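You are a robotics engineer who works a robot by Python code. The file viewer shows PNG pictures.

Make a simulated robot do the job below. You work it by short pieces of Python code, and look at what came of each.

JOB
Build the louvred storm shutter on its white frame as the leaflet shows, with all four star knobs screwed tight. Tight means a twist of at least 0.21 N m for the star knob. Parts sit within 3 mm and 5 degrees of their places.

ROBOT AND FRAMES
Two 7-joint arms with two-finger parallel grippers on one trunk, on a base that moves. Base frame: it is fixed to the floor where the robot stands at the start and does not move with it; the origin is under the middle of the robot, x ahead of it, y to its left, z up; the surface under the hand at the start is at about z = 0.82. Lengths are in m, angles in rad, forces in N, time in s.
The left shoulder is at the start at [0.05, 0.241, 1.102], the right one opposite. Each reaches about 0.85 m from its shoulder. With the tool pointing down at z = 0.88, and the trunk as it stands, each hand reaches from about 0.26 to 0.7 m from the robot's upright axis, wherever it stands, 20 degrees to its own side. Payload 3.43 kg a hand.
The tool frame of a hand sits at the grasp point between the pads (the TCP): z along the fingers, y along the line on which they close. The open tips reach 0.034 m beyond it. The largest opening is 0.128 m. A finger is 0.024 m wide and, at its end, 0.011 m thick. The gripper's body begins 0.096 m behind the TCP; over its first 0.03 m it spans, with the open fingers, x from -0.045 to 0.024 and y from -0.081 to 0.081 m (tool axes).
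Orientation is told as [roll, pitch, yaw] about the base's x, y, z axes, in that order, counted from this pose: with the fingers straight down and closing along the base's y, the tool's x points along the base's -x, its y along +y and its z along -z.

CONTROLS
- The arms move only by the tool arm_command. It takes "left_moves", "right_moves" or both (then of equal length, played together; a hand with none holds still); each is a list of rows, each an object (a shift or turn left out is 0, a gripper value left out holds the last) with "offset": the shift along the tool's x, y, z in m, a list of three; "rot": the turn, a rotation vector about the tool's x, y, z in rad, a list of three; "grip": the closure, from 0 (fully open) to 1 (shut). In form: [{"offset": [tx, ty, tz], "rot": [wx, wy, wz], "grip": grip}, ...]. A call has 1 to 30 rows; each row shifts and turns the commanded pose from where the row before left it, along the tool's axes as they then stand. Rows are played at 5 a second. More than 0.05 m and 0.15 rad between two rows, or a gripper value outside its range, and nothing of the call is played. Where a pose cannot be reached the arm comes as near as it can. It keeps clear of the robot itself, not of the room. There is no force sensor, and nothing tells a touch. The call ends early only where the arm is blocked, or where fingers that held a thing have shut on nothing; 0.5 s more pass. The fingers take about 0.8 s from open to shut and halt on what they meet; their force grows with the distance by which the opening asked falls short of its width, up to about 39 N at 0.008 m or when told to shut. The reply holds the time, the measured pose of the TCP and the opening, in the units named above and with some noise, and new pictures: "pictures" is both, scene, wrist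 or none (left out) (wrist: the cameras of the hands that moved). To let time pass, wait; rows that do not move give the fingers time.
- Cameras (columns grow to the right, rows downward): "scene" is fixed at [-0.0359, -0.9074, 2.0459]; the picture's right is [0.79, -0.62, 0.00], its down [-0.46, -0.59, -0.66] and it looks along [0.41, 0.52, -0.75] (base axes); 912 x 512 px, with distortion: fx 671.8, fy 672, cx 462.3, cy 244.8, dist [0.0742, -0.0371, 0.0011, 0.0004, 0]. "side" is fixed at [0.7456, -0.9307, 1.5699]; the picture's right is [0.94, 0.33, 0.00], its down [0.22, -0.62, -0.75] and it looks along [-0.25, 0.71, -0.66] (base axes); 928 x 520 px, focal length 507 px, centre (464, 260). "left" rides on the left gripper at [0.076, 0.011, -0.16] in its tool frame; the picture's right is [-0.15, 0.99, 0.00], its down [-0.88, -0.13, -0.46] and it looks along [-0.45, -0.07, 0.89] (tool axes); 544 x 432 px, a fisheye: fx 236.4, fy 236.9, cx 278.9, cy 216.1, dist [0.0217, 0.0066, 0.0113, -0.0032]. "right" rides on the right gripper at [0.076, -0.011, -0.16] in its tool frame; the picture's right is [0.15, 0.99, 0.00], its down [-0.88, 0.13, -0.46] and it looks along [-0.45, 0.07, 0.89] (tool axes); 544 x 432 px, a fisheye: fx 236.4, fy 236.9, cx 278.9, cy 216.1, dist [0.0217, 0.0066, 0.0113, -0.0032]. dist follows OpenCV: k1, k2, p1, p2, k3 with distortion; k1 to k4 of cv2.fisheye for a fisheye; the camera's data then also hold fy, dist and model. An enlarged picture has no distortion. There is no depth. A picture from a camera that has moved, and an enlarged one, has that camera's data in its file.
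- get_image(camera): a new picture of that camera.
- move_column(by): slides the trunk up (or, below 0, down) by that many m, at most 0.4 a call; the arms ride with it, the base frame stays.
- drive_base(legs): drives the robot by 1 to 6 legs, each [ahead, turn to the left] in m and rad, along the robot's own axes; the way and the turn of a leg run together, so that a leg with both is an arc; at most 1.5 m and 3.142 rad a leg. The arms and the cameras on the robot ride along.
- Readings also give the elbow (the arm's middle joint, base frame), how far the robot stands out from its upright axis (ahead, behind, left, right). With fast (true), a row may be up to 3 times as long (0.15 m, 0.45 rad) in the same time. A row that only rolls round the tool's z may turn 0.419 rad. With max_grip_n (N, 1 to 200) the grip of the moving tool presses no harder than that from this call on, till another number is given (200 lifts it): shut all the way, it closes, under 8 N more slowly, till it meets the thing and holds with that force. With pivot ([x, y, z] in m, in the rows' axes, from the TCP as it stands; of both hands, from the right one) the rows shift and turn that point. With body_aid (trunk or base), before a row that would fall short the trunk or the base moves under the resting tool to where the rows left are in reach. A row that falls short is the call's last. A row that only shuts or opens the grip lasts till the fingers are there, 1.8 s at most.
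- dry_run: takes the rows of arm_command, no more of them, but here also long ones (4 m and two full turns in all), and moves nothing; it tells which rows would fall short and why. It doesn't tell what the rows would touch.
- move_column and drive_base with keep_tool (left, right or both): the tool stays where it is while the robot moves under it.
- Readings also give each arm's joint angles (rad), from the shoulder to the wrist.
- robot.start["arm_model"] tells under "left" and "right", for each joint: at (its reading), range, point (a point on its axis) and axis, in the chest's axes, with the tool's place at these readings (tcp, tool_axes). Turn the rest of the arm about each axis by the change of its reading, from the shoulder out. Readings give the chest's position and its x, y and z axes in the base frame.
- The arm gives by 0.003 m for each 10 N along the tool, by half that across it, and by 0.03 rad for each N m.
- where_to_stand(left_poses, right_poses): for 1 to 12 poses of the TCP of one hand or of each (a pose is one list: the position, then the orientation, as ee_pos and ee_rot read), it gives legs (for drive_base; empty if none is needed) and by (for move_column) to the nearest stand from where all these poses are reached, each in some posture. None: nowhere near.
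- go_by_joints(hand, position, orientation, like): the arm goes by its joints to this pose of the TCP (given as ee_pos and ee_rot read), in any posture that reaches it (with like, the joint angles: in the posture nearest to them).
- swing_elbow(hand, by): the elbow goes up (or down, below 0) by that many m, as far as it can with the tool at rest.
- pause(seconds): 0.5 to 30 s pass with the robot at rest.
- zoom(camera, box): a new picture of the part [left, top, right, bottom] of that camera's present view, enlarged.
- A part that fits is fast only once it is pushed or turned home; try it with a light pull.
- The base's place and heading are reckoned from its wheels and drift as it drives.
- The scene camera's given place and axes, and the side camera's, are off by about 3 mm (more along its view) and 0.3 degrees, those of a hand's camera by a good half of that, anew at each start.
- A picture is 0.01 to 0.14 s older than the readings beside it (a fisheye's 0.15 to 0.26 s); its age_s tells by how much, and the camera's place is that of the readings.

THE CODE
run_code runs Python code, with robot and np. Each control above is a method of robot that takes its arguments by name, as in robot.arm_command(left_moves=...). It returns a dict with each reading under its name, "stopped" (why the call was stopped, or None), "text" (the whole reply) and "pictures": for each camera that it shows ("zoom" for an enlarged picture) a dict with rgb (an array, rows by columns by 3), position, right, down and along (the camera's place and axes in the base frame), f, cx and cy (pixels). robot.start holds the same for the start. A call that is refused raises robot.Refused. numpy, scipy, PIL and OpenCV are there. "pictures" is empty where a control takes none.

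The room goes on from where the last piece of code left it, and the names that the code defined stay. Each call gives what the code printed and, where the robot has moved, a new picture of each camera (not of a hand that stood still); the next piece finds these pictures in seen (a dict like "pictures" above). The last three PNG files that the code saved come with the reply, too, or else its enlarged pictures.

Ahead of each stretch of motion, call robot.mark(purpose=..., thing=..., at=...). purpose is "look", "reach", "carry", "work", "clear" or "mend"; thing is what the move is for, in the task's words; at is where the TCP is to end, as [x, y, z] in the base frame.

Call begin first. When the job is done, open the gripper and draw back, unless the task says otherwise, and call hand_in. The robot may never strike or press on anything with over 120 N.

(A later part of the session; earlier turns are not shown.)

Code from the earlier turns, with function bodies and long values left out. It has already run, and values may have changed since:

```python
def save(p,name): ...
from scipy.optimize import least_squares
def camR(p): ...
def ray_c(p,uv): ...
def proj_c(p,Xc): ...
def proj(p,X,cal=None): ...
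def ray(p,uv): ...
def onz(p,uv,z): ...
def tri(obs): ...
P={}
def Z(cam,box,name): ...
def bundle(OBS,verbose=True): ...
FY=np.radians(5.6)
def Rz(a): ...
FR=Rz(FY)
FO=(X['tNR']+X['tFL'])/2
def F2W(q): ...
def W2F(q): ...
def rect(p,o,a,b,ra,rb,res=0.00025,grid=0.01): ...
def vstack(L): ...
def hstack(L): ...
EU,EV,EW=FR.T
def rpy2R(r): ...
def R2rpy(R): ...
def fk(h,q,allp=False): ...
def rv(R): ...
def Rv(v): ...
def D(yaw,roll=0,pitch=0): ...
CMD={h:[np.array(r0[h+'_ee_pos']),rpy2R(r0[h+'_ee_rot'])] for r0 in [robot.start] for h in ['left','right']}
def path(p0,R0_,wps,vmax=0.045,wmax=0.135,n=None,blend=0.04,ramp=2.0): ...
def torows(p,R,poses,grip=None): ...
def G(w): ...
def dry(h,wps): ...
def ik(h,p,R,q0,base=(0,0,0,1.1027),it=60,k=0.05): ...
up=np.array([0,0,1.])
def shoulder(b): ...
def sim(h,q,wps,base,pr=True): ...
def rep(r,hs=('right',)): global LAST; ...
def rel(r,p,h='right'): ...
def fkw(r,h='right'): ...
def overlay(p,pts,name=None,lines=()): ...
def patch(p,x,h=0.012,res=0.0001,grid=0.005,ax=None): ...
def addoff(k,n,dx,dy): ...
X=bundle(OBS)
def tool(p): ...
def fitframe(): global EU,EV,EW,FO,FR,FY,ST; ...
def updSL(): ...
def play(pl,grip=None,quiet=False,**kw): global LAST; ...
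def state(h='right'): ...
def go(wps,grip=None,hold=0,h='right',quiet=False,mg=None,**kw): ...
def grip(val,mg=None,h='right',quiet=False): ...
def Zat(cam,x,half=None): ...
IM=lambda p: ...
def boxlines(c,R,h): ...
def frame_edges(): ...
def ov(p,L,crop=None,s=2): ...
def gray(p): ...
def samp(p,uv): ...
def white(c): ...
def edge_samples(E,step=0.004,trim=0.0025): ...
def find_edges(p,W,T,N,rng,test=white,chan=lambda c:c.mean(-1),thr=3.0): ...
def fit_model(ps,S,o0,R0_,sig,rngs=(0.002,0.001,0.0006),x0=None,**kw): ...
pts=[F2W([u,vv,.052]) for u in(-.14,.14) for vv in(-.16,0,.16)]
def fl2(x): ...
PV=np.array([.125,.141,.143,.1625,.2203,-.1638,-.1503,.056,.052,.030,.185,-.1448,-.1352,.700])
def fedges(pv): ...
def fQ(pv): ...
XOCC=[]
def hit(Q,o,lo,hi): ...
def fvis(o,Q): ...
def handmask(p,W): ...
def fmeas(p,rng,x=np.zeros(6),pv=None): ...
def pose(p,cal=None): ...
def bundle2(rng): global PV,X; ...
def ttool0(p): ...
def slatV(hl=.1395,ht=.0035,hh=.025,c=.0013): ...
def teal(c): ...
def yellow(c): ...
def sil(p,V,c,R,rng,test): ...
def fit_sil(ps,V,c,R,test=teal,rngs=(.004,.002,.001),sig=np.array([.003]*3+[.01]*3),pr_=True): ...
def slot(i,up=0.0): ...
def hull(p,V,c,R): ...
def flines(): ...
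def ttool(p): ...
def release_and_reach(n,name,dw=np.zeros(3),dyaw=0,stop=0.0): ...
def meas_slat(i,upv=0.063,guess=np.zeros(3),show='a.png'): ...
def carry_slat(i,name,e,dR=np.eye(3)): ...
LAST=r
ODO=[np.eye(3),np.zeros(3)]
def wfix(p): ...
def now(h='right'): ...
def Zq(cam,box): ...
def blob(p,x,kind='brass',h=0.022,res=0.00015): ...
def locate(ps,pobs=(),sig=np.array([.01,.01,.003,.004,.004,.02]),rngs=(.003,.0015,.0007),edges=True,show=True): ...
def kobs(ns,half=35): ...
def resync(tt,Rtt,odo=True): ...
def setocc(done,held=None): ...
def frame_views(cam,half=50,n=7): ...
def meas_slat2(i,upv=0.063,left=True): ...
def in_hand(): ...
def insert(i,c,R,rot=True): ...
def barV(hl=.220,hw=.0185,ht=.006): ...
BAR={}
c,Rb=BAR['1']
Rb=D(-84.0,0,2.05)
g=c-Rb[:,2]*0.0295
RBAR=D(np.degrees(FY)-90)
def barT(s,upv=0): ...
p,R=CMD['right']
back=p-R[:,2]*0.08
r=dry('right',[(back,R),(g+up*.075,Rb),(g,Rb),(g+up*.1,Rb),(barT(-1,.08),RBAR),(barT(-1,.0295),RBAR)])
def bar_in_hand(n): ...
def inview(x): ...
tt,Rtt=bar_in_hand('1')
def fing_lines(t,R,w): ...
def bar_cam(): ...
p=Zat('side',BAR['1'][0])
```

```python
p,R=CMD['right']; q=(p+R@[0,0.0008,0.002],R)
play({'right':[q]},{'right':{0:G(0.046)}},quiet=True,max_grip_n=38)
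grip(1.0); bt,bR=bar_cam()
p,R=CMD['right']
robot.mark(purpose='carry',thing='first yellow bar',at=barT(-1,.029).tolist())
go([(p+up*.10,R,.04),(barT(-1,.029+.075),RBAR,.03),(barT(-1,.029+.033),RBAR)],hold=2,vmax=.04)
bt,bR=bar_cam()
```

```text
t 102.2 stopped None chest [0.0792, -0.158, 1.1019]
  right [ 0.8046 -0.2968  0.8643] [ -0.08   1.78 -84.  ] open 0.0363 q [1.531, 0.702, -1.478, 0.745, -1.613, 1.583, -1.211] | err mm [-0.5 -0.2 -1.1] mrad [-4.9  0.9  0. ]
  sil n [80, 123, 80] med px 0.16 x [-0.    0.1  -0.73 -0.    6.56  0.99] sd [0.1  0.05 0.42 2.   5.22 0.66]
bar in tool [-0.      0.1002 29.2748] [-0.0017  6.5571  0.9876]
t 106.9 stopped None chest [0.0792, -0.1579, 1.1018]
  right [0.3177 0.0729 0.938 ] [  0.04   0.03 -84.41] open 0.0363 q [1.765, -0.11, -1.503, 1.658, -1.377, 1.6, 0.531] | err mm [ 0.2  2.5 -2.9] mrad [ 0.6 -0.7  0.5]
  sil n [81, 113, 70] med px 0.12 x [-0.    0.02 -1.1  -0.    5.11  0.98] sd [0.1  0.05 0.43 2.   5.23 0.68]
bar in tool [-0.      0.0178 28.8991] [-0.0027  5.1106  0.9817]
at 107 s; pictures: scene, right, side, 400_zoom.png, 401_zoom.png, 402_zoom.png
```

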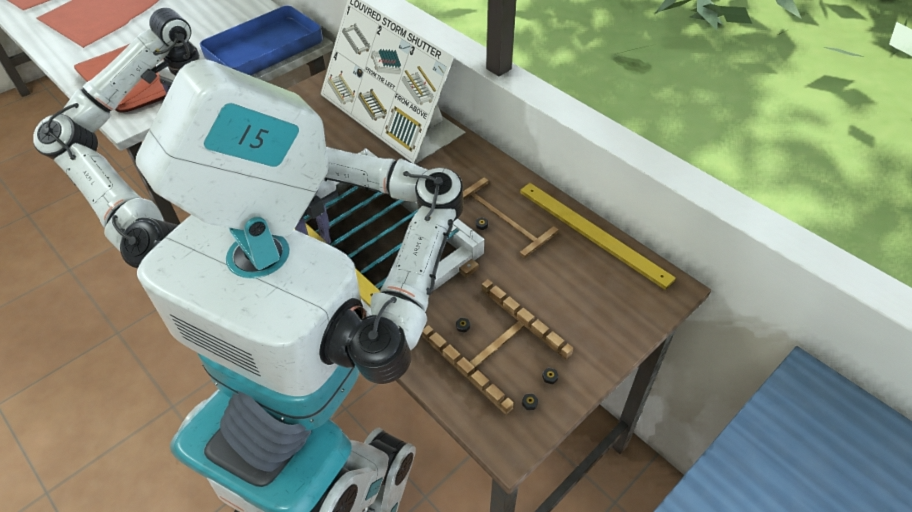

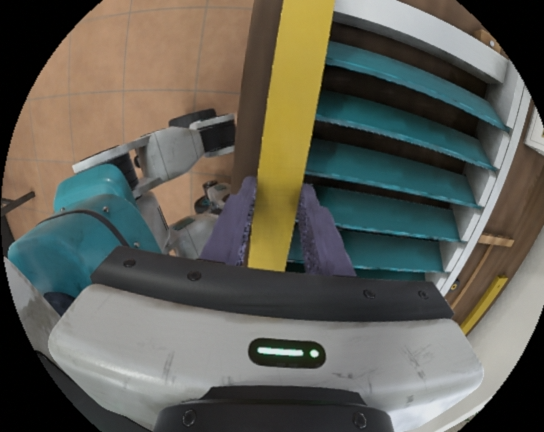

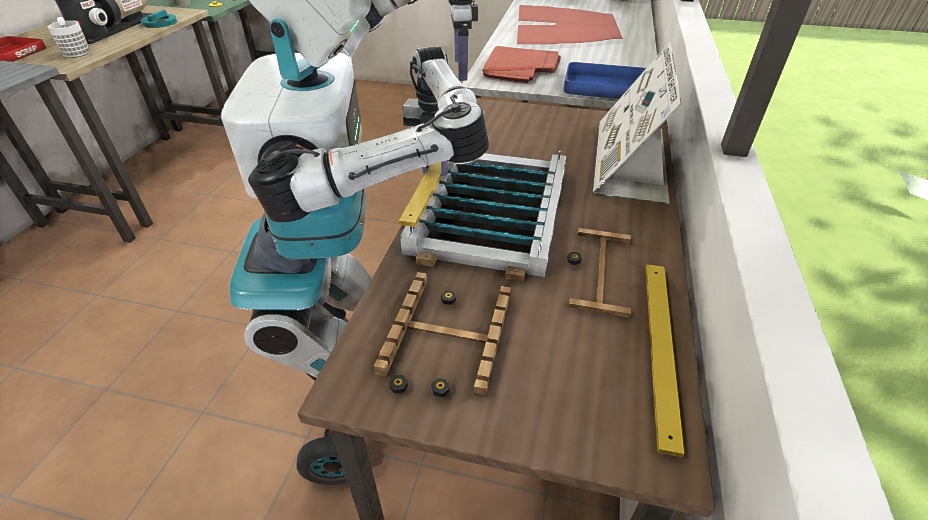

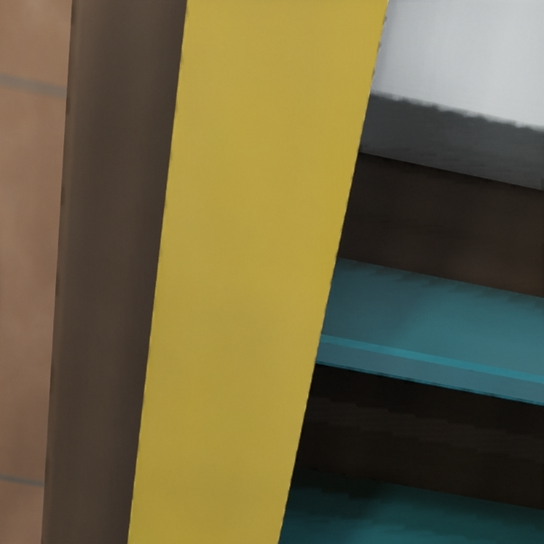

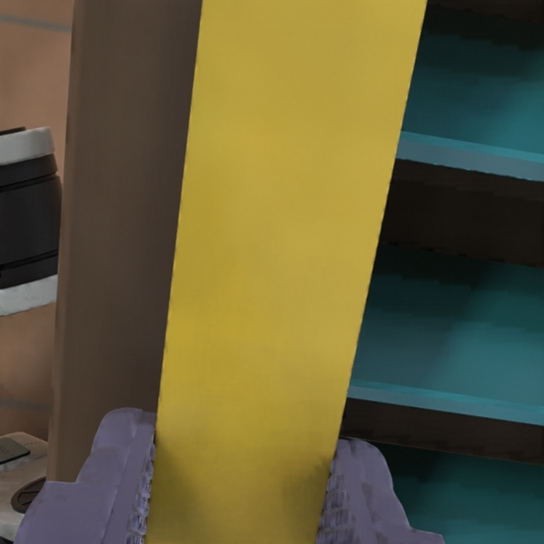

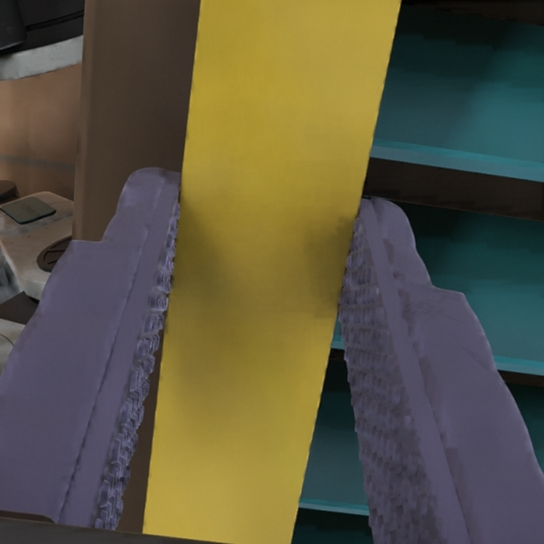

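```python
STUD={n:F2W([u*0.1436,v_*0.196,0.0756]) for n,u,v_ in [('NR',-1,-1),('NL',-1,1),('FR',1,-1),('FL',1,1)]}
BARS_ON=[]
def occ_all(held=None):
    setocc(range(6))
    for s in BARS_ON: XOCC.append((W2F(barT(s)),np.eye(3),[.0205,.222,.0075]))
    if held is not None: XOCC.append((W2F(held),np.eye(3),[.021,.224,.009]))
def meas_bar(s,upv,left=True):
    c0=barT(s,upv); occ_all(c0); V=barV(.220,.0184)
    pr=frame_views('right',n=5); tt,Rtt=locate(pr,sig=np.array([.004,.004,.003,.004,.004,.006]),rngs=(.004,.003,.0015,.0007))
    print('  tool in frame',W2F(tt)*1000,np.round(rv(RBAR.T@Rtt)*1000,1))
    ps=[Zq('right',b) for b in([250,0,360,110],[215,145,345,262])]; ms=[None,None]
    for q in ps:q['grp']=pr[0]['grp']
    if left:
        pl=frame_views('left',n=5); locate(pl,sig=np.array([.004,.004,.003,.004,.004,.006]),rngs=(.004,.003,.0015,.0007))
        for vv in(.19,.05,-.17): q=Zat('left',c0+vv*EV); q['grp']=pl[0]['grp']; ps.append(q); ms.append(c0+np.sign(vv)*.2*EV if abs(vv)>.1 else None)
    for cam in('scene','side'):
        for vv in(-1,1): ps.append(Zat(cam,c0+vv*EV*.15)); ms.append(c0+vv*EV*.2)
    c,R=fit_sil(ps,V,tt+Rtt@[0,0,.029],Rtt,test=yellow,rngs=(.004,.002,.001),sig=np.array([.004,.001,.002,.004,.01,.004]))
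    print('  bar err (frame axes)',np.round(FR.T@(c-c0)*1000,2),np.round(rv(RBAR.T@R)*1000,1))
    for sx in(1,-1): print('   hole - stud',np.round(W2F(c+R@[sx*.196,0,.006])*1000-[s*143.6,sx*196,75.6],2))
    I=[]
    for p,m in zip(ps,ms):
        if m is None: continue
        L=hull(p,V,c,R)
        for sx in(1,-1):
            an=np.linspace(0,2*np.pi,13); C=[c+R@[sx*.196+.0042*np.cos(a),.0042*np.sin(a),-.006] for a in an]; L+=list(zip(C,C[1:]))
        L+=[(x_,x_-up*.024) for x_ in STUD.values()]
        I.append(ov(p,L,(m-up*.01,200),2 if p['cam']!='left' else 1))
    k=(len(I)+1)//2; vstack([hstack(I[:k]),hstack(I[k:])]).save('a.png'); return c,R
c,R=meas_bar(-1,.031)
```

```text
locate n [149, 213, 128, 33] pts [] med 0.13 x [-1.69 -1.41  1.96 -0.47 -0.35 -0.99] sd [0.4  0.37 0.46 0.77 1.9  1.08]
  tool in frame [-144.0167    1.3306  118.4818] [-0.4  0.4 -2.3]
  locate n [244, 36, 312, 95, 109] pts [] med 0.18 x [-0.54 -1.39 -0.24  0.84 -0.18 -1.66] sd [0.22 0.19 0.69 0.84 1.06 0.49]
  sil n [50, 59, 85, 83, 64, 27, 18, 87, 13] med px 0.22 x [ 1.3   0.03  1.12 -0.21  3.88  0.68] sd [0.16 0.04 0.14 3.84 1.11 0.38]
  bar err (frame axes) [-0.27  2.64 -0.24] [-0.6  4.3 -1.6]
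   hole - stud [-0.68  2.66  7.6 ]
   hole - stud [-0.06  2.67  5.92]
at 107 s; pictures: a.png
```

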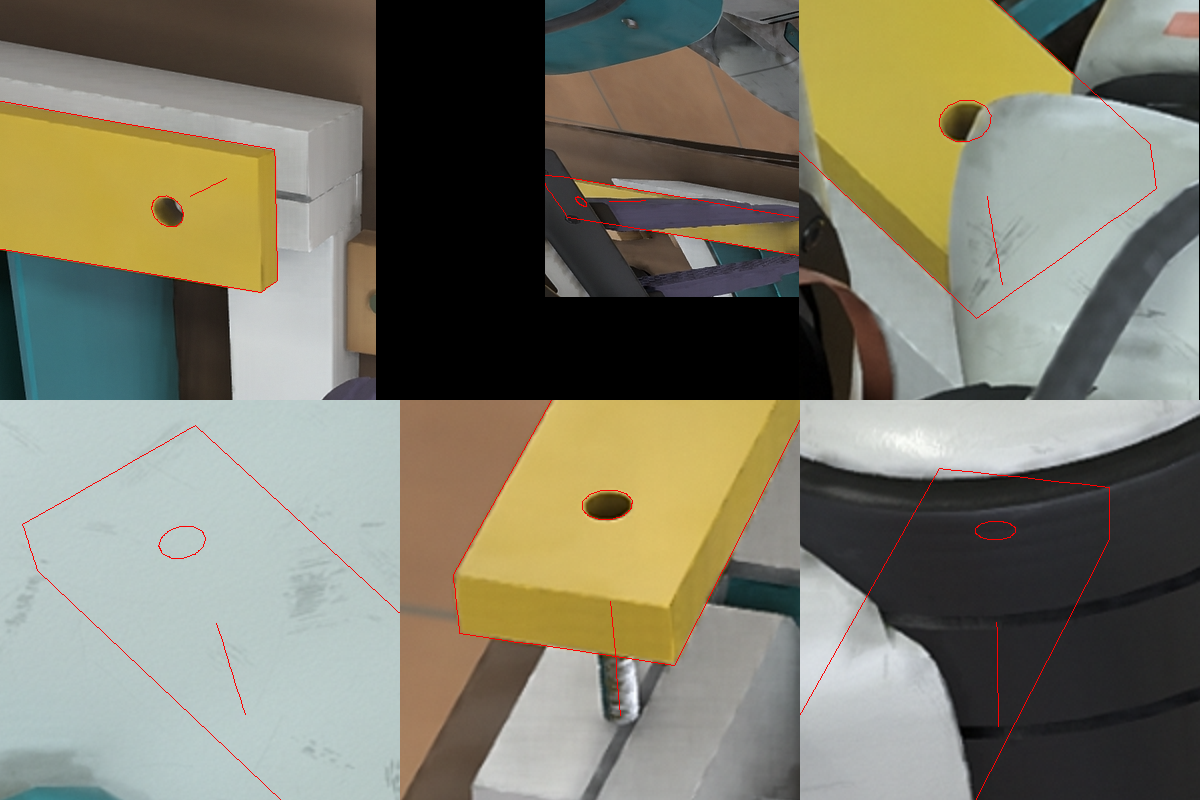

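```python
def align(c,R,c1,R1):
    p,Rc=CMD['right']; dR=R1@R.T; return c1+dR@(p-c),dR@Rc
q=align(c,R,barT(-1,.0265),RBAR); play({'right':[q,q,q]})
c,R=meas_bar(-1,.0265)
```

```text
t 107.6 stopped None chest [0.0791, -0.1579, 1.1017]
  right [0.3185 0.0699 0.9342] [ -0.2   -0.36 -84.93] open 0.0363 q [1.756, -0.105, -1.51, 1.663, -1.377, 1.599, 0.538] | err mm [ 0.5  2.1 -2.4] mrad [-2.3  2.7 -7. ]
  locate n [142, 213, 129, 17] pts [] med 0.13 x [-1.85 -0.76  0.69  0.11  1.52 -1.6 ] sd [0.37 0.36 0.47 0.73 1.93 1.07]
  tool in frame [-143.5513   -1.0196  113.4886] [ 5.7 -5.7  7.4]
  locate n [246, 76, 308, 25, 90] pts [] med 0.18 x [-0.3  -1.34 -0.22  0.66  0.16 -1.78] sd [0.21 0.2  0.67 0.81 1.08 0.49]
  sil n [49, 58, 84, 85, 63, 27, 16, 86, 13] med px 0.2 x [ 0.99 -0.04  0.68  0.91  2.63  1.35] sd [0.16 0.04 0.14 3.81 1.09 0.39]
  bar err (frame axes) [-0.05 -0.2  -0.3 ] [ 6.5 -3.1  8.7]
   hole - stud [ 1.51 -0.22  1.59]
   hole - stud [-1.9  -0.21  2.81]
at 108 s; pictures: scene, right, side, a.png
```

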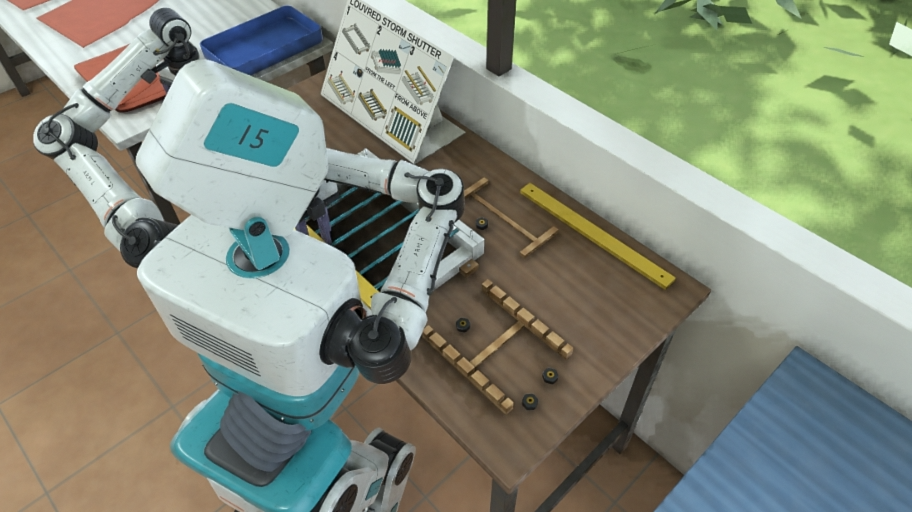

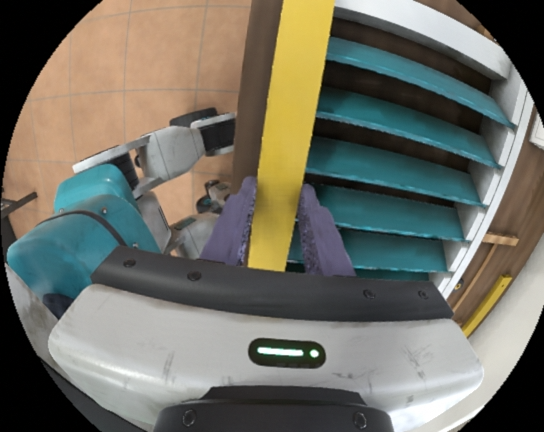

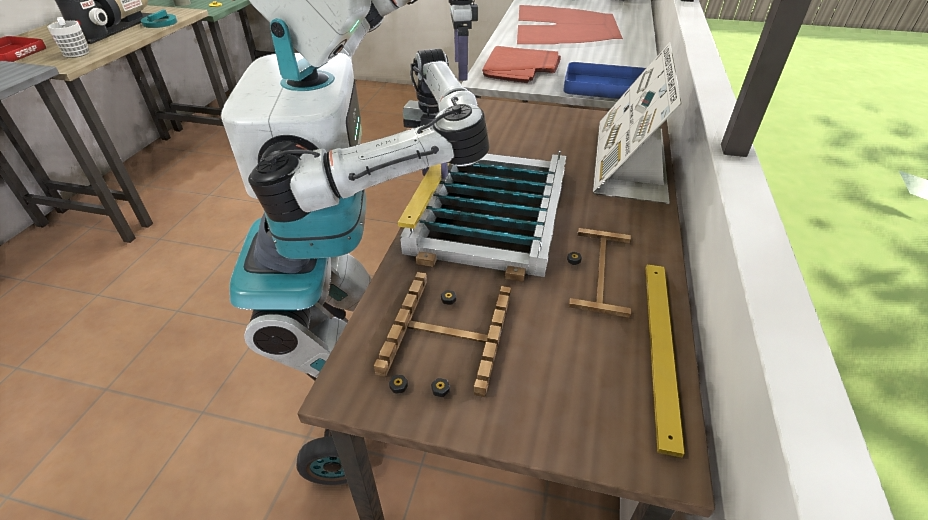

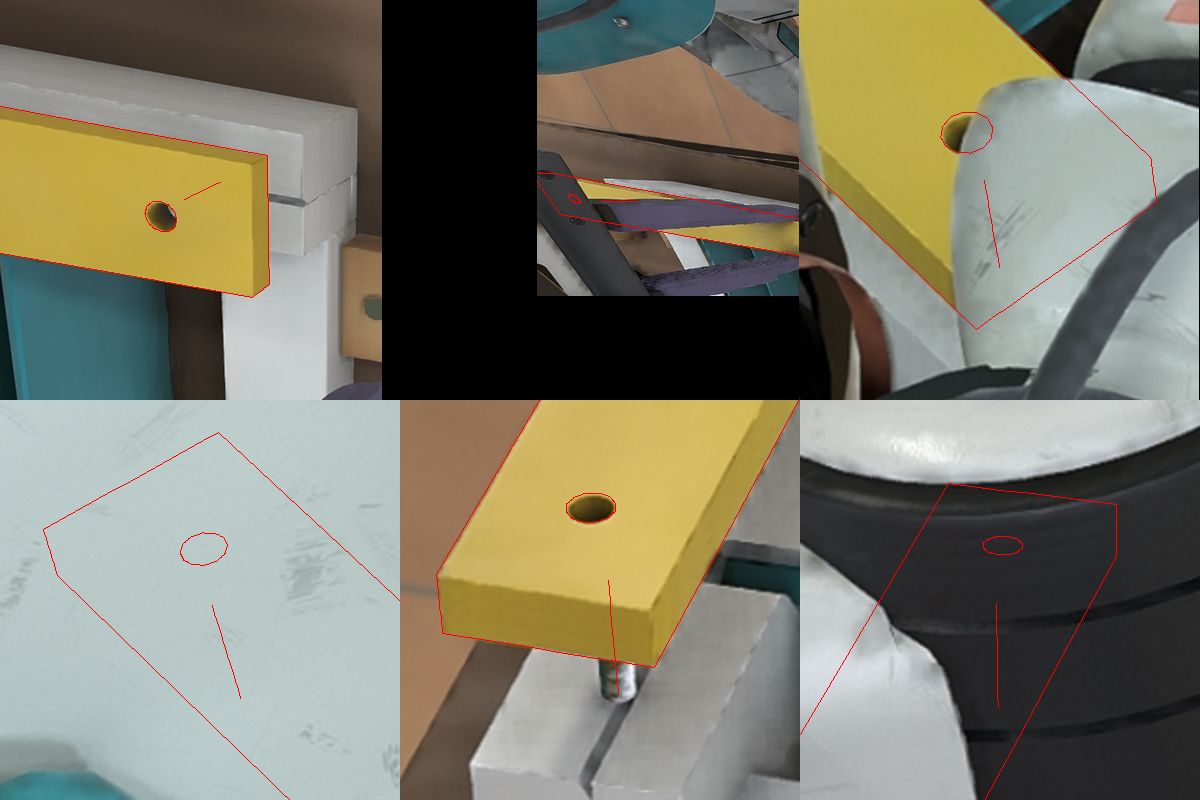

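```python
p,Rc=CMD['right']; q=(p+EV*0.0002,Rc@Rv([-0.003,0.0015,-0.0065])); play({'right':[q,q,q]})
c,R=meas_bar(-1,.0265)
```

```text
t 108.7 stopped None chest [0.0792, -0.1579, 1.1017]
  right [0.3194 0.0699 0.935 ] [  0.14  -0.07 -84.38] open 0.0363 q [1.758, -0.099, -1.51, 1.674, -1.384, 1.593, 0.534] | err mm [ 1.5  1.8 -1.6] mrad [ 1.6 -0.  -3.8]
  locate n [139, 213, 129, 17] pts [] med 0.15 x [-2.27 -1.15 -0.08  0.96  0.88 -2.83] sd [0.37 0.36 0.46 0.72 1.91 1.06]
  tool in frame [-143.1104   -1.4599  113.4905] [-1.1  0.2 -1.1]
  locate n [246, 74, 314, 25, 90] pts [] med 0.18 x [-0.4  -1.25 -0.28  0.56 -0.24 -1.83] sd [0.21 0.2  0.66 0.81 1.07 0.49]
  sil n [49, 59, 83, 83, 62, 28, 14, 87, 12] med px 0.2 x [ 0.87 -0.04  0.51  1.49  1.78  1.19] sd [0.17 0.05 0.14 3.82 1.13 0.4 ]
  bar err (frame axes) [ 0.58 -0.59 -0.12] [0.4 1.9 0.1]
   hole - stud [ 0.5  -0.58  2.76]
   hole - stud [ 0.45 -0.58  2.  ]
at 109 s; pictures: scene, side, a.png
```

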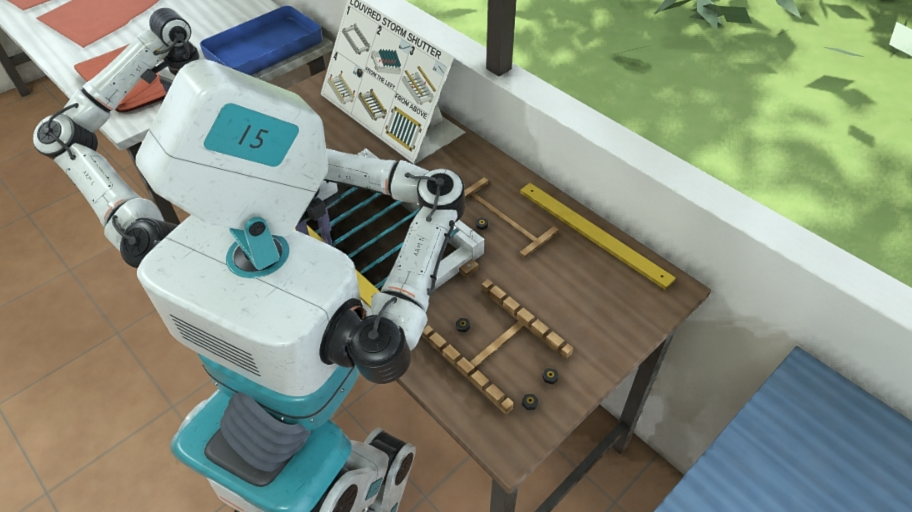

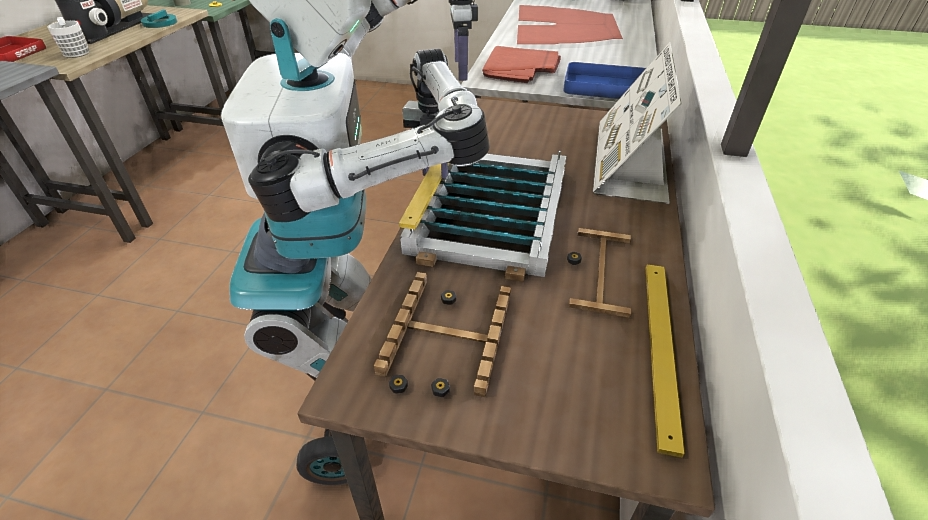

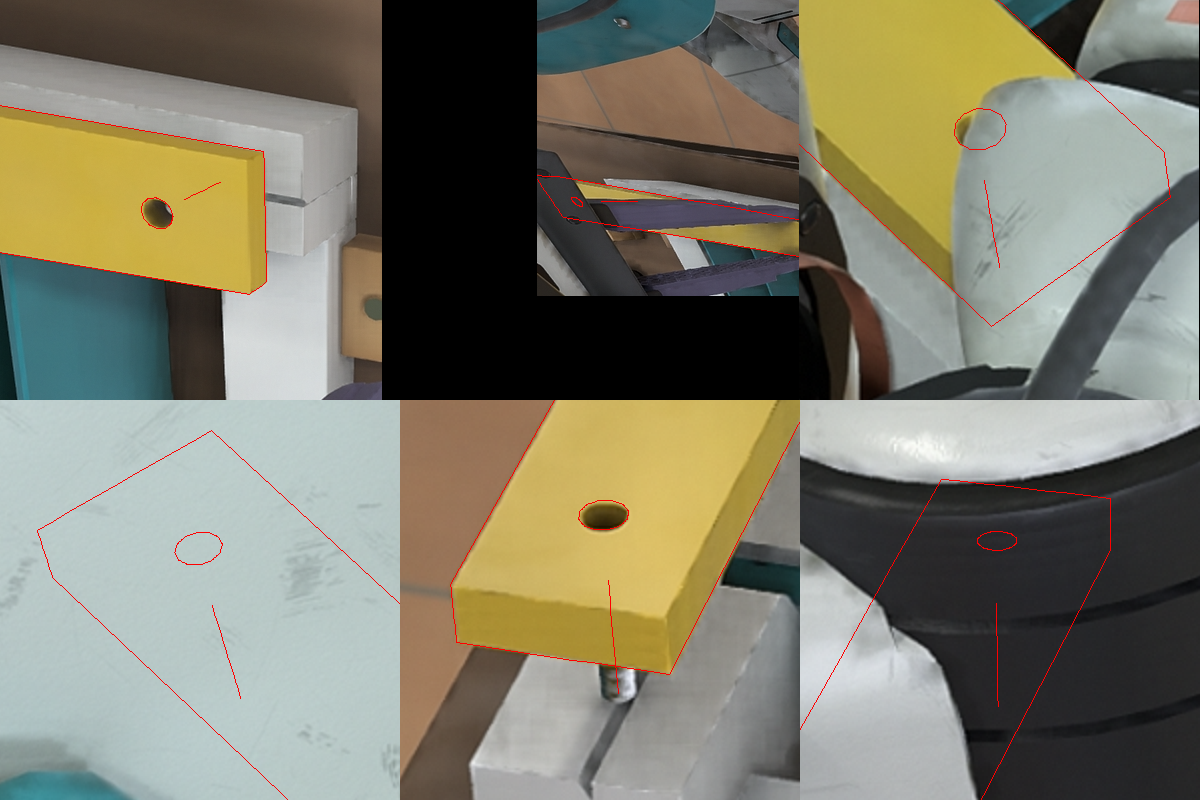

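```python
p,Rc=CMD['right']; p1=p+FR@[-0.0003,0.0004,-0.007]
go([(p1,Rc)],vmax=.004,ramp=0,hold=1)
c,R=meas_bar(-1,.0195)
hz=[W2F(c+R@[sx*.196,0,.006])[2]-.0756 for sx in(1,-1)]
if max(hz)<-0.002:
    go([(p1-up*(W2F(c)[2]-.0576+.0005),Rc)],vmax=.007,ramp=1,hold=1)
    c,R=meas_bar(-1,0)
```

```text
t 109.5 stopped None chest [0.0792, -0.1579, 1.1017]
  right [0.3203 0.0695 0.9271] [  0.15  -0.15 -84.34] open 0.0363 q [1.745, -0.099, -1.524, 1.679, -1.396, 1.583, 0.536] | err mm [ 2.7  1.1 -2.5] mrad [ 0.3 -0.3 -3.2]
  locate n [148, 210, 123, 17] pts [] med 0.16 x [-3.12 -0.69  2.03  0.74  1.61 -2.76] sd [0.39 0.38 0.46 0.75 1.93 1.14]
  tool in frame [-143.0646   -1.407   107.7114] [-0.5 -1.3 -1.7]
  locate n [246, 37, 299, 63, 77] pts [] med 0.18 x [-0.52 -1.32 -0.2   0.78 -0.01 -1.57] sd [0.31 0.2  0.72 0.86 1.19 0.58]
  sil n [49, 58, 84, 85, 60, 26, 14, 86, 14] med px 0.17 x [0.72 0.03 1.19 0.12 4.57 0.5 ] sd [0.16 0.05 0.14 3.81 1.13 0.42]
  bar err (frame axes) [ 0.68 -0.72  0.42] [-0.4  3.3 -1.2]
   hole - stud [ 0.34 -0.7  -3.44]
   hole - stud [ 0.82 -0.7  -4.72]
t 110.7 stopped None chest [0.079, -0.1581, 1.1018]
  right [0.3202 0.0702 0.9086] [  0.07  -0.25 -84.43] open 0.0363 q [1.716, -0.103, -1.559, 1.682, -1.426, 1.555, 0.538] | err mm [ 2.6  1.7 -0.5] mrad [-1.7  1.  -4.8]
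  locate n [139, 188, 108, 16] pts [] med 0.17 x [-3.52 -0.88  0.02  0.43  1.3  -1.18] sd [0.34 0.33 0.42 0.66 1.71 1.05]
  tool in frame [-143.5455   -0.8911   87.2152] [ 0.7 -3.5 -1.8]
  locate n [236, 37, 237, 55, 66] pts [] med 0.15 x [-0.68 -1.38 -0.35  0.82 -0.69 -1.35] sd [0.38 0.24 0.82 0.95 1.57 0.63]
  sil n [49, 60, 85, 80, 56, 23, 5, 87, 14] med px 0.24 x [ 0.55  0.16  0.91 -0.87  0.84 -0.51] sd [0.17 0.05 0.15 3.84 1.17 0.4 ]
  bar err (frame axes) [ 0.3  -0.44 -0.29] [-0.2 -2.6 -2.3]
   hole - stud [ -0.25  -0.46 -24.81]
   hole - stud [  0.65  -0.46 -23.78]
at 111 s; pictures: scene, right, side, a.png
```

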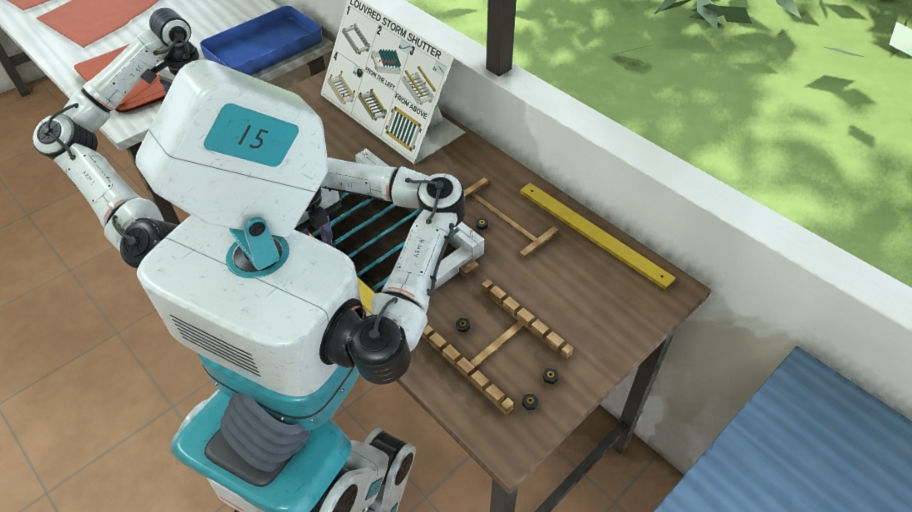

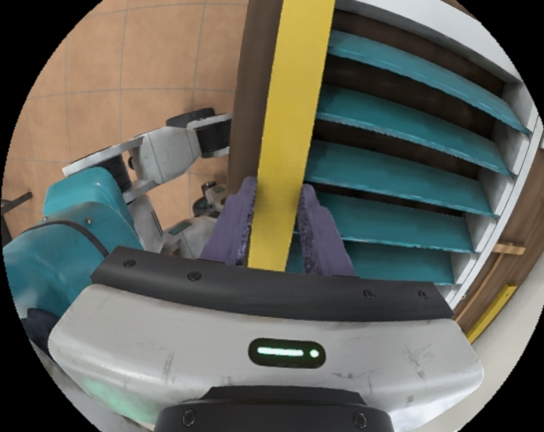

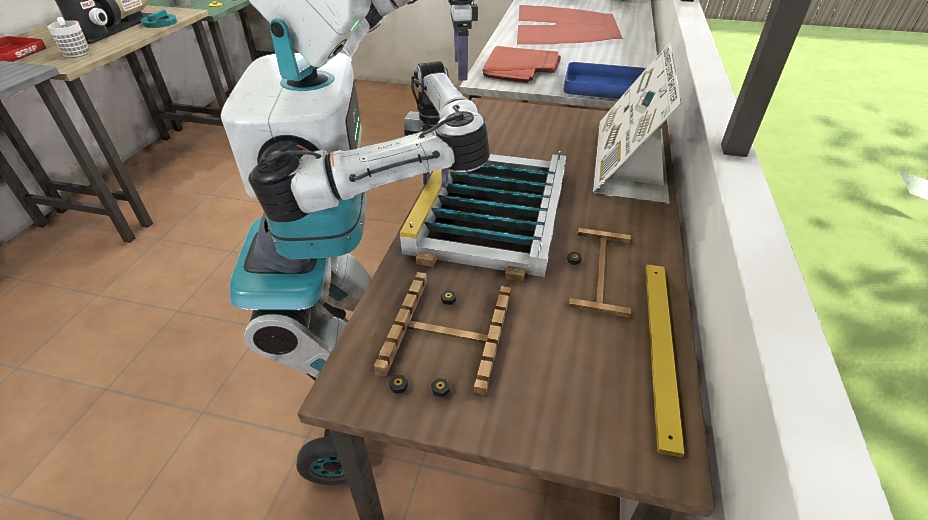

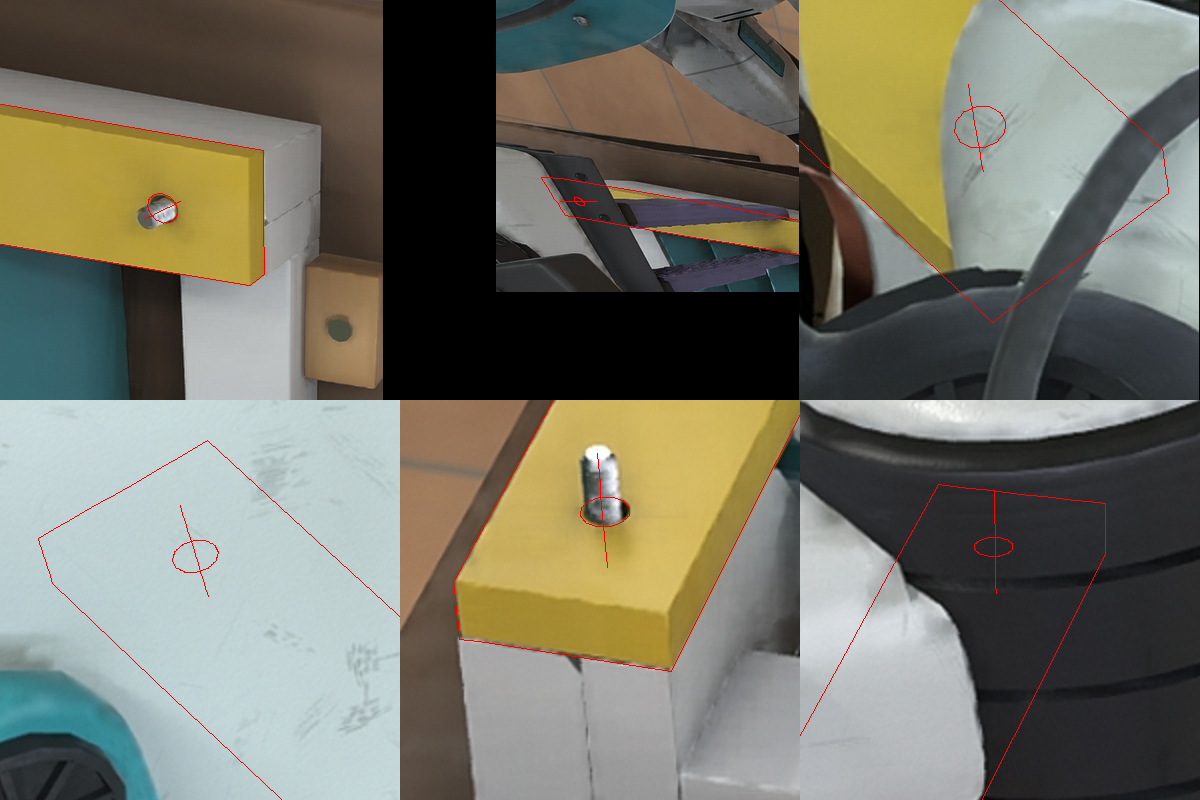

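```python
BARS_ON[:]=[-1]
def basew():
    c=ODO[0]@np.array(LAST['chest position'])+ODO[1]; a=ODO[0]@np.array(LAST['chest axes'][0]); return (c[0],c[1],np.arctan2(a[1],a[0]),c[2])
b=basew(); print(b,np.degrees(b[2]))
TG={'bar2':BAR['2'][0]+up*.029,'Fpl':barT(1,.06),**{k:X[k]+up*.022 for k in['kA','kB','kC','kD']},**{k:STUD[k]+up*.045 for k in STUD}}
def planar(h,b,x):
    sg=1 if h=='left' else -1; w=Rz(-b[2])@(x+up*.236-[b[0],b[1],b[3]])-[.05,sg*.241,0]; d=np.linalg.norm(w)
    if d>.611: return d,9
    return d,np.arctan2(sg*w[1],w[0])+np.arccos(np.clip((d*d+.3106**2-.3007**2)/(2*d*.3106),-1,1))+.064
def table(ax,hs,h='right'):
    print(h,ax,'   '+' '.join(f'{k:>11s}' for k in TG))
    for hd in hs:
        o=[]
        for k,x_ in TG.items():
            d,q2=planar(h,(ax[0],ax[1],np.radians(hd),1.102),x_); o.append(f'{d:.3f}/{q2:5.2f}' if .235<d<.602 and -.42<q2<2.58 else '     -     ')
        print(f'{hd:22d}',' '.join(o))
table((.081,-.154),range(-20,90,5))
table((.081,-.154),range(-30,40,10),'left')
```

```text
(np.float64(0.0799175764133965), np.float64(-0.15340334152247584), np.float64(0.42027694601973803), np.float64(1.1018)) 24.08009523357851
right (0.081, -0.154)           bar2         Fpl          kA          kB          kC          kD          NR          NL          FR          FL
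                   -20      -           -      0.451/ 0.12 0.428/ 0.69 0.495/ 0.46      -      0.406/-0.21      -           -           -     
                   -15      -           -      0.432/ 0.23 0.407/ 0.83 0.474/ 0.60      -      0.393/-0.14      -           -           -     
                   -10      -           -      0.411/ 0.34 0.386/ 0.97 0.453/ 0.75      -      0.378/-0.06      -           -           -     
                    -5      -           -      0.391/ 0.46 0.365/ 1.11 0.432/ 0.90      -      0.363/ 0.01      -      0.600/-0.36      -     
                     0      -           -      0.370/ 0.58 0.345/ 1.26 0.411/ 1.04      -      0.348/ 0.09      -      0.580/-0.16      -     
                     5      -           -      0.349/ 0.70 0.326/ 1.41 0.392/ 1.19      -      0.332/ 0.16      -      0.559/ 0.00      -     
                    10      -           -      0.327/ 0.82 0.309/ 1.57 0.373/ 1.35      -      0.315/ 0.24      -      0.539/ 0.16      -     
                    15      -           -      0.306/ 0.95 0.294/ 1.74 0.356/ 1.50 0.598/-0.04 0.298/ 0.31      -      0.518/ 0.31      -     
                    20      -           -      0.284/ 1.08 0.280/ 1.90 0.341/ 1.66 0.576/ 0.17 0.280/ 0.39      -      0.496/ 0.45      -     
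                    25      -      0.590/-0.12 0.264/ 1.22 0.270/ 2.08 0.328/ 1.82 0.555/ 0.35 0.262/ 0.47      -      0.475/ 0.59      -     
                    30      -      0.569/ 0.07 0.243/ 1.37 0.263/ 2.25 0.317/ 1.99 0.534/ 0.52 0.244/ 0.55      -      0.454/ 0.74      -     
                    35      -      0.548/ 0.24      -      0.259/ 2.43 0.310/ 2.15 0.513/ 0.68      -           -      0.434/ 0.88      -     
                    40      -      0.527/ 0.40      -           -      0.305/ 2.32 0.492/ 0.84      -           -      0.413/ 1.03      -     
                    45      -      0.506/ 0.55      -           -      0.304/ 2.48 0.472/ 0.99      -      0.560/-0.29 0.394/ 1.18      -     
                    50 0.593/ 1.11 0.485/ 0.70      -           -           -      0.454/ 1.15      -      0.541/-0.16 0.376/ 1.33      -     
                    55 0.583/ 1.29 0.464/ 0.85      -           -           -      0.436/ 1.30      -      0.522/-0.03 0.359/ 1.49      -     
                    60 0.575/ 1.46 0.444/ 1.00      -           -           -      0.420/ 1.46      -      0.503/ 0.10 0.344/ 1.65 0.595/ 0.25
                    65 0.570/ 1.60 0.425/ 1.15      -           -           -      0.407/ 1.62      -      0.482/ 0.23 0.331/ 1.81 0.574/ 0.46
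                    70 0.567/ 1.74 0.407/ 1.31      -           -           -      0.395/ 1.77      -      0.462/ 0.36 0.321/ 1.98 0.553/ 0.64
                    75 0.567/ 1.87 0.391/ 1.46      -           -           -      0.386/ 1.93      -      0.441/ 0.49 0.313/ 2.14 0.534/ 0.81
                    80 0.570/ 1.98 0.376/ 1.62      -           -           -      0.379/ 2.08      -      0.420/ 0.62 0.309/ 2.31 0.515/ 0.98
                    85 0.575/ 2.08 0.364/ 1.78      -           -           -      0.376/ 2.23      -      0.399/ 0.75 0.308/ 2.47 0.498/ 1.14
left (0.081, -0.154)           bar2         Fpl          kA          kB          kC          kD          NR          NL          FR          FL
                   -30      -      0.372/ 1.67 0.365/ 0.60 0.555/-0.15 0.572/-0.09 0.456/ 1.13      -           -      0.405/ 1.09 0.437/ 2.01
                   -20      -      0.402/ 1.36 0.407/ 0.37      -           -      0.495/ 0.82      -           -      0.446/ 0.80 0.450/ 1.71
                   -10      -      0.438/ 1.05 0.447/ 0.14      -           -      0.536/ 0.50 0.269/ 0.44 0.241/ 2.35 0.488/ 0.51 0.473/ 1.40
                     0      -      0.478/ 0.75 0.484/-0.08      -           -      0.579/ 0.15 0.305/ 0.28 0.256/ 1.98 0.530/ 0.22 0.504/ 1.08
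                    10      -      0.520/ 0.44 0.518/-0.30      -           -           -      0.338/ 0.13 0.283/ 1.64 0.572/-0.09 0.541/ 0.75
                    20      -      0.563/ 0.12      -           -           -           -      0.369/-0.02 0.317/ 1.32      -      0.581/ 0.39
                    30      -           -           -           -           -           -      0.398/-0.17 0.357/ 1.03      -           -
at 111 s; pictures: none, as the robot has not moved
```

```python
p,Rc=CMD['right']; mid=np.array([0.76,-0.17,0.965]); Rb=D(-83.4)
r=dry('right',[(p+up*.06,Rc),(mid,Rb)]); assert 'every row' in r['text']
robot.mark(purpose='clear',thing='first yellow bar',at=(p+up*.06).tolist())
grip(G(0.062),quiet=True)
g=BAR['2'][0]+up*0.029
robot.mark(purpose='reach',thing='second yellow bar',at=g.tolist())
go([(p+up*.06,Rc,.03),(mid,Rb)])
r=robot.drive_base(legs=[[0,float(np.radians(42))]],keep_tool='right'); LAST=r; print(r['text']); print(basew()); state()
```

```text
every row is in reach
t 115.2 stopped None chest [0.0792, -0.158, 1.1018]
  right [ 0.7598 -0.1707  0.9618] [ -0.01  -0.22 -83.83] open 0.0622 q [1.719, 0.497, -1.52, 0.836, -1.559, 1.751, -0.915] | err mm [-0.2 -0.7 -3.2] mrad [-3.9 -0.3 -7.5]
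time: 123.2
left_ee_pos: [-0.1794, 0.3858, 1.0609]
left_ee_rot: [-0.002, 0.001, 1.168]
left_opening: 0.128
left_joint angles: [2.199, 1.272, -1.721, 1.609, -1.358, 2.011, -2.77]
left_elbow: [-0.3558, 0.1811, 1.1646]
right_ee_pos: [0.76, -0.1634, 0.9626]
right_ee_rot: [0.0, -0.001, -1.439]
right_opening: 0.0622
right_joint angles: [1.841, 1.824, -1.456, 1.616, -1.627, 1.95, -0.754]
right_elbow: [0.5817, -0.3794, 1.0898]
trunk travel left (down, up): [-0.274, 0.127]
robot x, y, heading: [0.0799, -0.1609, 1.174]
stands out: [0.444, 0.28, 0.59, 0.695]
chest position: [0.0791, -0.158, 1.1023]
chest axes: [[0.39, 0.9208, 0.0], [-0.9208, 0.39, 0.0], [0.0, 0.0, 1.0]]
stopped in leg 1: the robot was blocked; the commanded pose is now the measured one
(np.float64(0.08001801189173825), np.float64(-0.15330377890554425), np.float64(1.1657946190633754), np.float64(1.1023))
  right [ 0.7616 -0.1618  0.9632] [ -0.08  -0.24 -82.66] open 0.0622 q [1.841, 1.824, -1.456, 1.616, -1.627, 1.95, -0.754] | err mm [ 1.6  8.2 -1.8] mrad [-4.3  0.9 12.8]
at 123 s; pictures: scene, right, left, side
```

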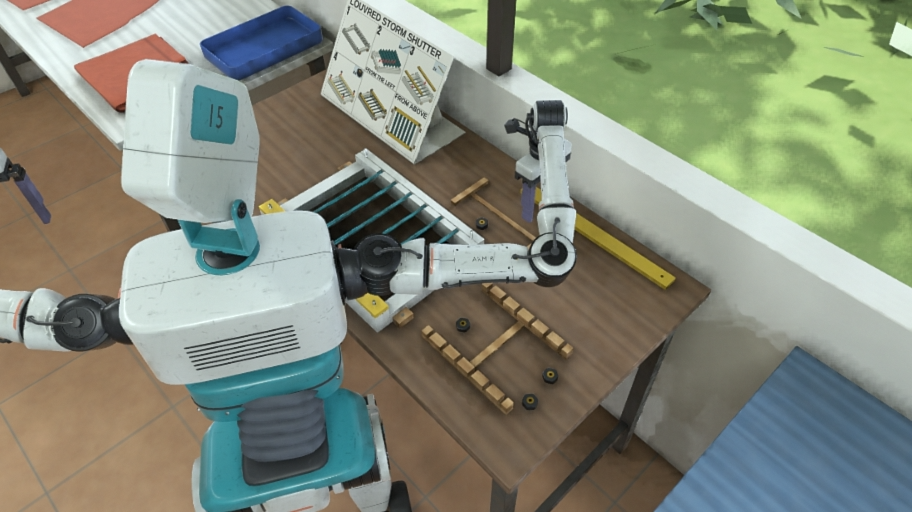

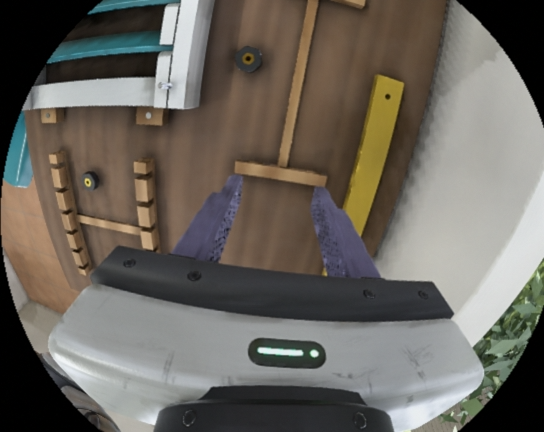

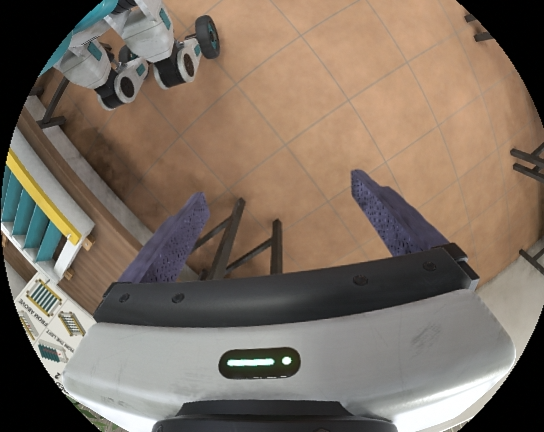

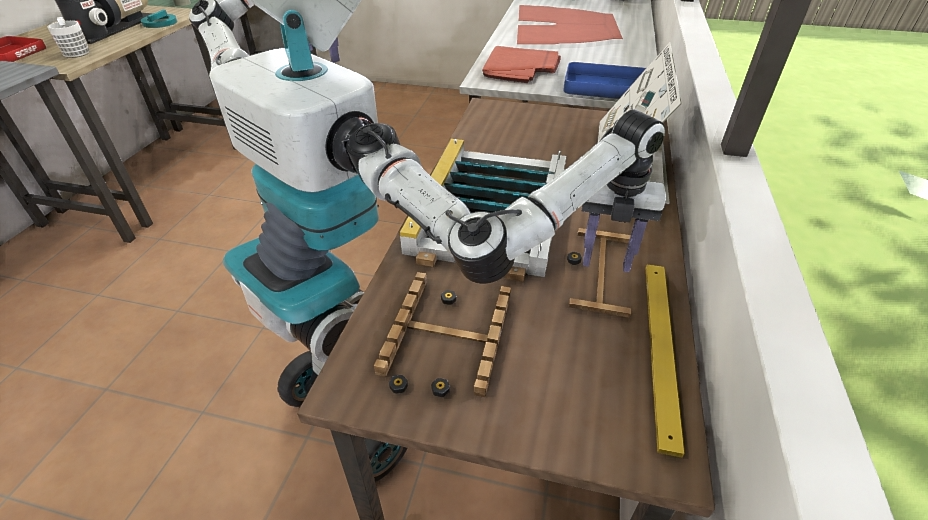

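```python
occ_all()
def frame_check():
    ps=[Zat(cam,x_) for cam in('scene','side') for x_ in pts]; Q=fQ(PV); x=np.zeros(6)
    for rng in(.002,.001):
        ms=[fmeas(p,rng,x) for p in ps]
        def f(z):
            R=Rz(z[2])@FR; r=np.concatenate([((proj(p,FO+[z[0],z[1],0]+Q[m[:,0].astype(int)]@R.T)-m[:,1:3])*m[:,3:5]).sum(1) for p,m in zip(ps,ms) if len(m)]); return r
        s=least_squares(f,x[[0,1,5]],loss='cauchy',f_scale=.7,x_scale=1e-3); x[[0,1,5]]=s.x
    print('frame shift mm,mm,mrad',s.x*1000,np.median(np.abs(s.fun)))
frame_check()
ps=frame_views('right',n=4); po=kobs([k for k in['kA','kD','b2L'] if inview(X[k])])
tt,Rtt=locate(ps,po); print(tt,np.degrees(R2rpy(Rtt)))
IM(Zq('side',[260,160,460,380])).save('a.png');IM(Zq('scene',[270,260,470,500])).save('b.png');IM(Zq('left',[0,0,200,200])).save('c.png')
```

```text
frame shift mm,mm,mrad [-0.043  -0.0059  0.031 ] 0.17496304588339873
kA [3.3 1.7 0. ]
kD [1. 4. 0.]
b2L [0.2 5.5 0. ]
  locate n [147, 225, 152] pts [ 0.2 -0.4  0.1  1.   0.2 -0.1] med 0.24 x [ -2.23  -4.88   0.88   1.92  -1.22 -10.33] sd [0.16 0.18 0.22 1.21 1.02 0.37]
[ 0.7604 -0.1664  0.9639] [ -0.0316  -0.1197 -83.0952]
at 123 s; pictures: a.png, b.png, c.png
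```

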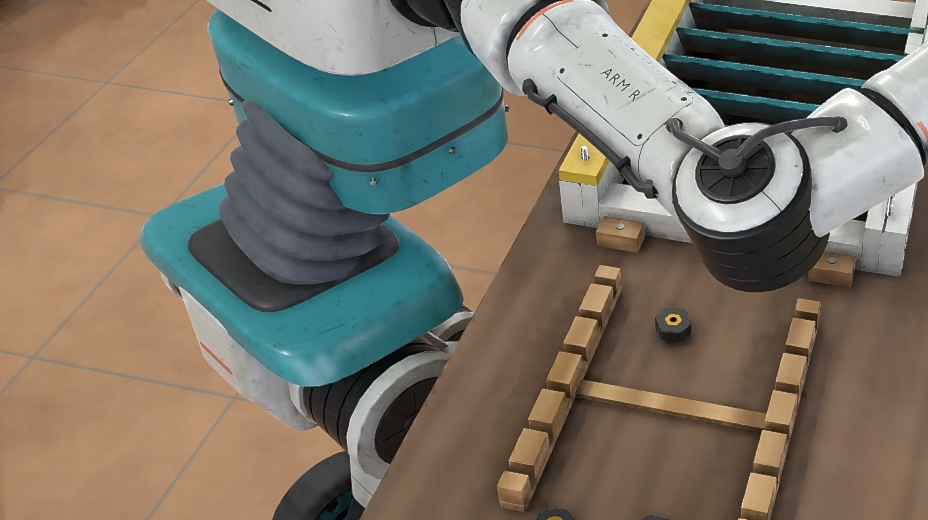

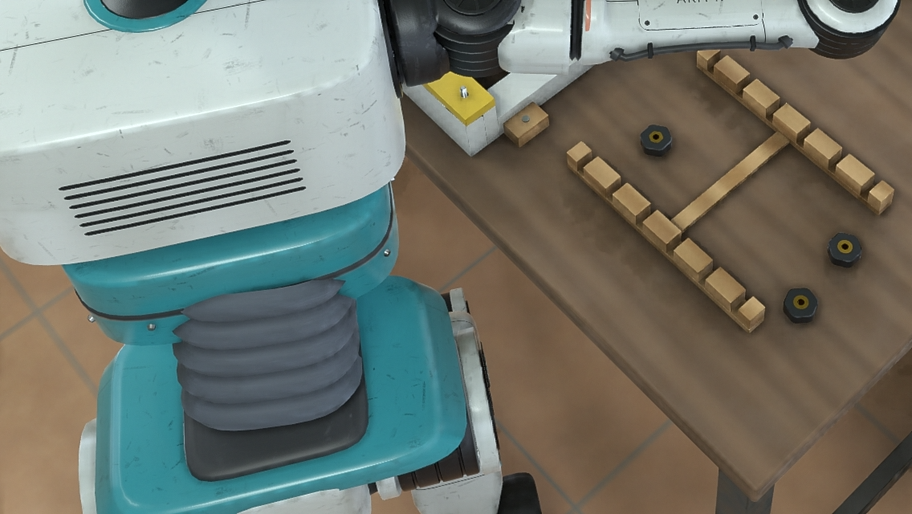

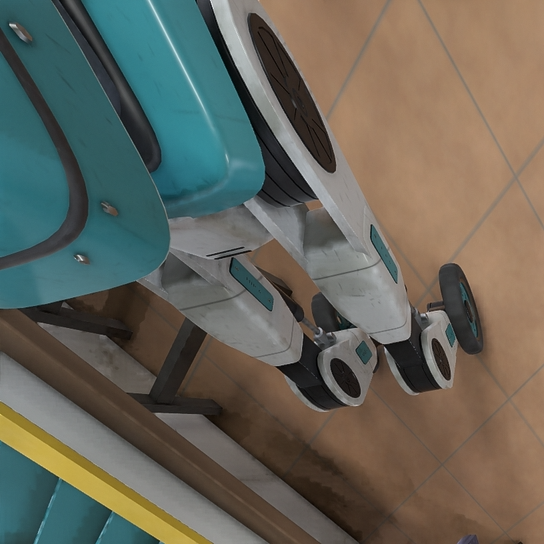

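```python
resync(tt,Rtt)
a=Zq('side',[640,100,928,520]); b_=Zq('scene',[440,20,912,330]); c_=now()
print(tri([(P['side0'],(723,154)),(P['scene0'],(499,77))]))
def wall_lines(u,z): return [(F2W([u,v0,z-FO[2]]),F2W([u,v0+.1,z-FO[2]])) for v0 in np.arange(-.7,.3,.1)]
IM(a).save('a.png');IM(b_).save('b.png'); P['w1']=a;P['w2']=b_
```

```text
(array([0.955 , 0.206 , 1.0035]), [0.4, 0.4])
at 123 s; pictures: a.png, b.png
```

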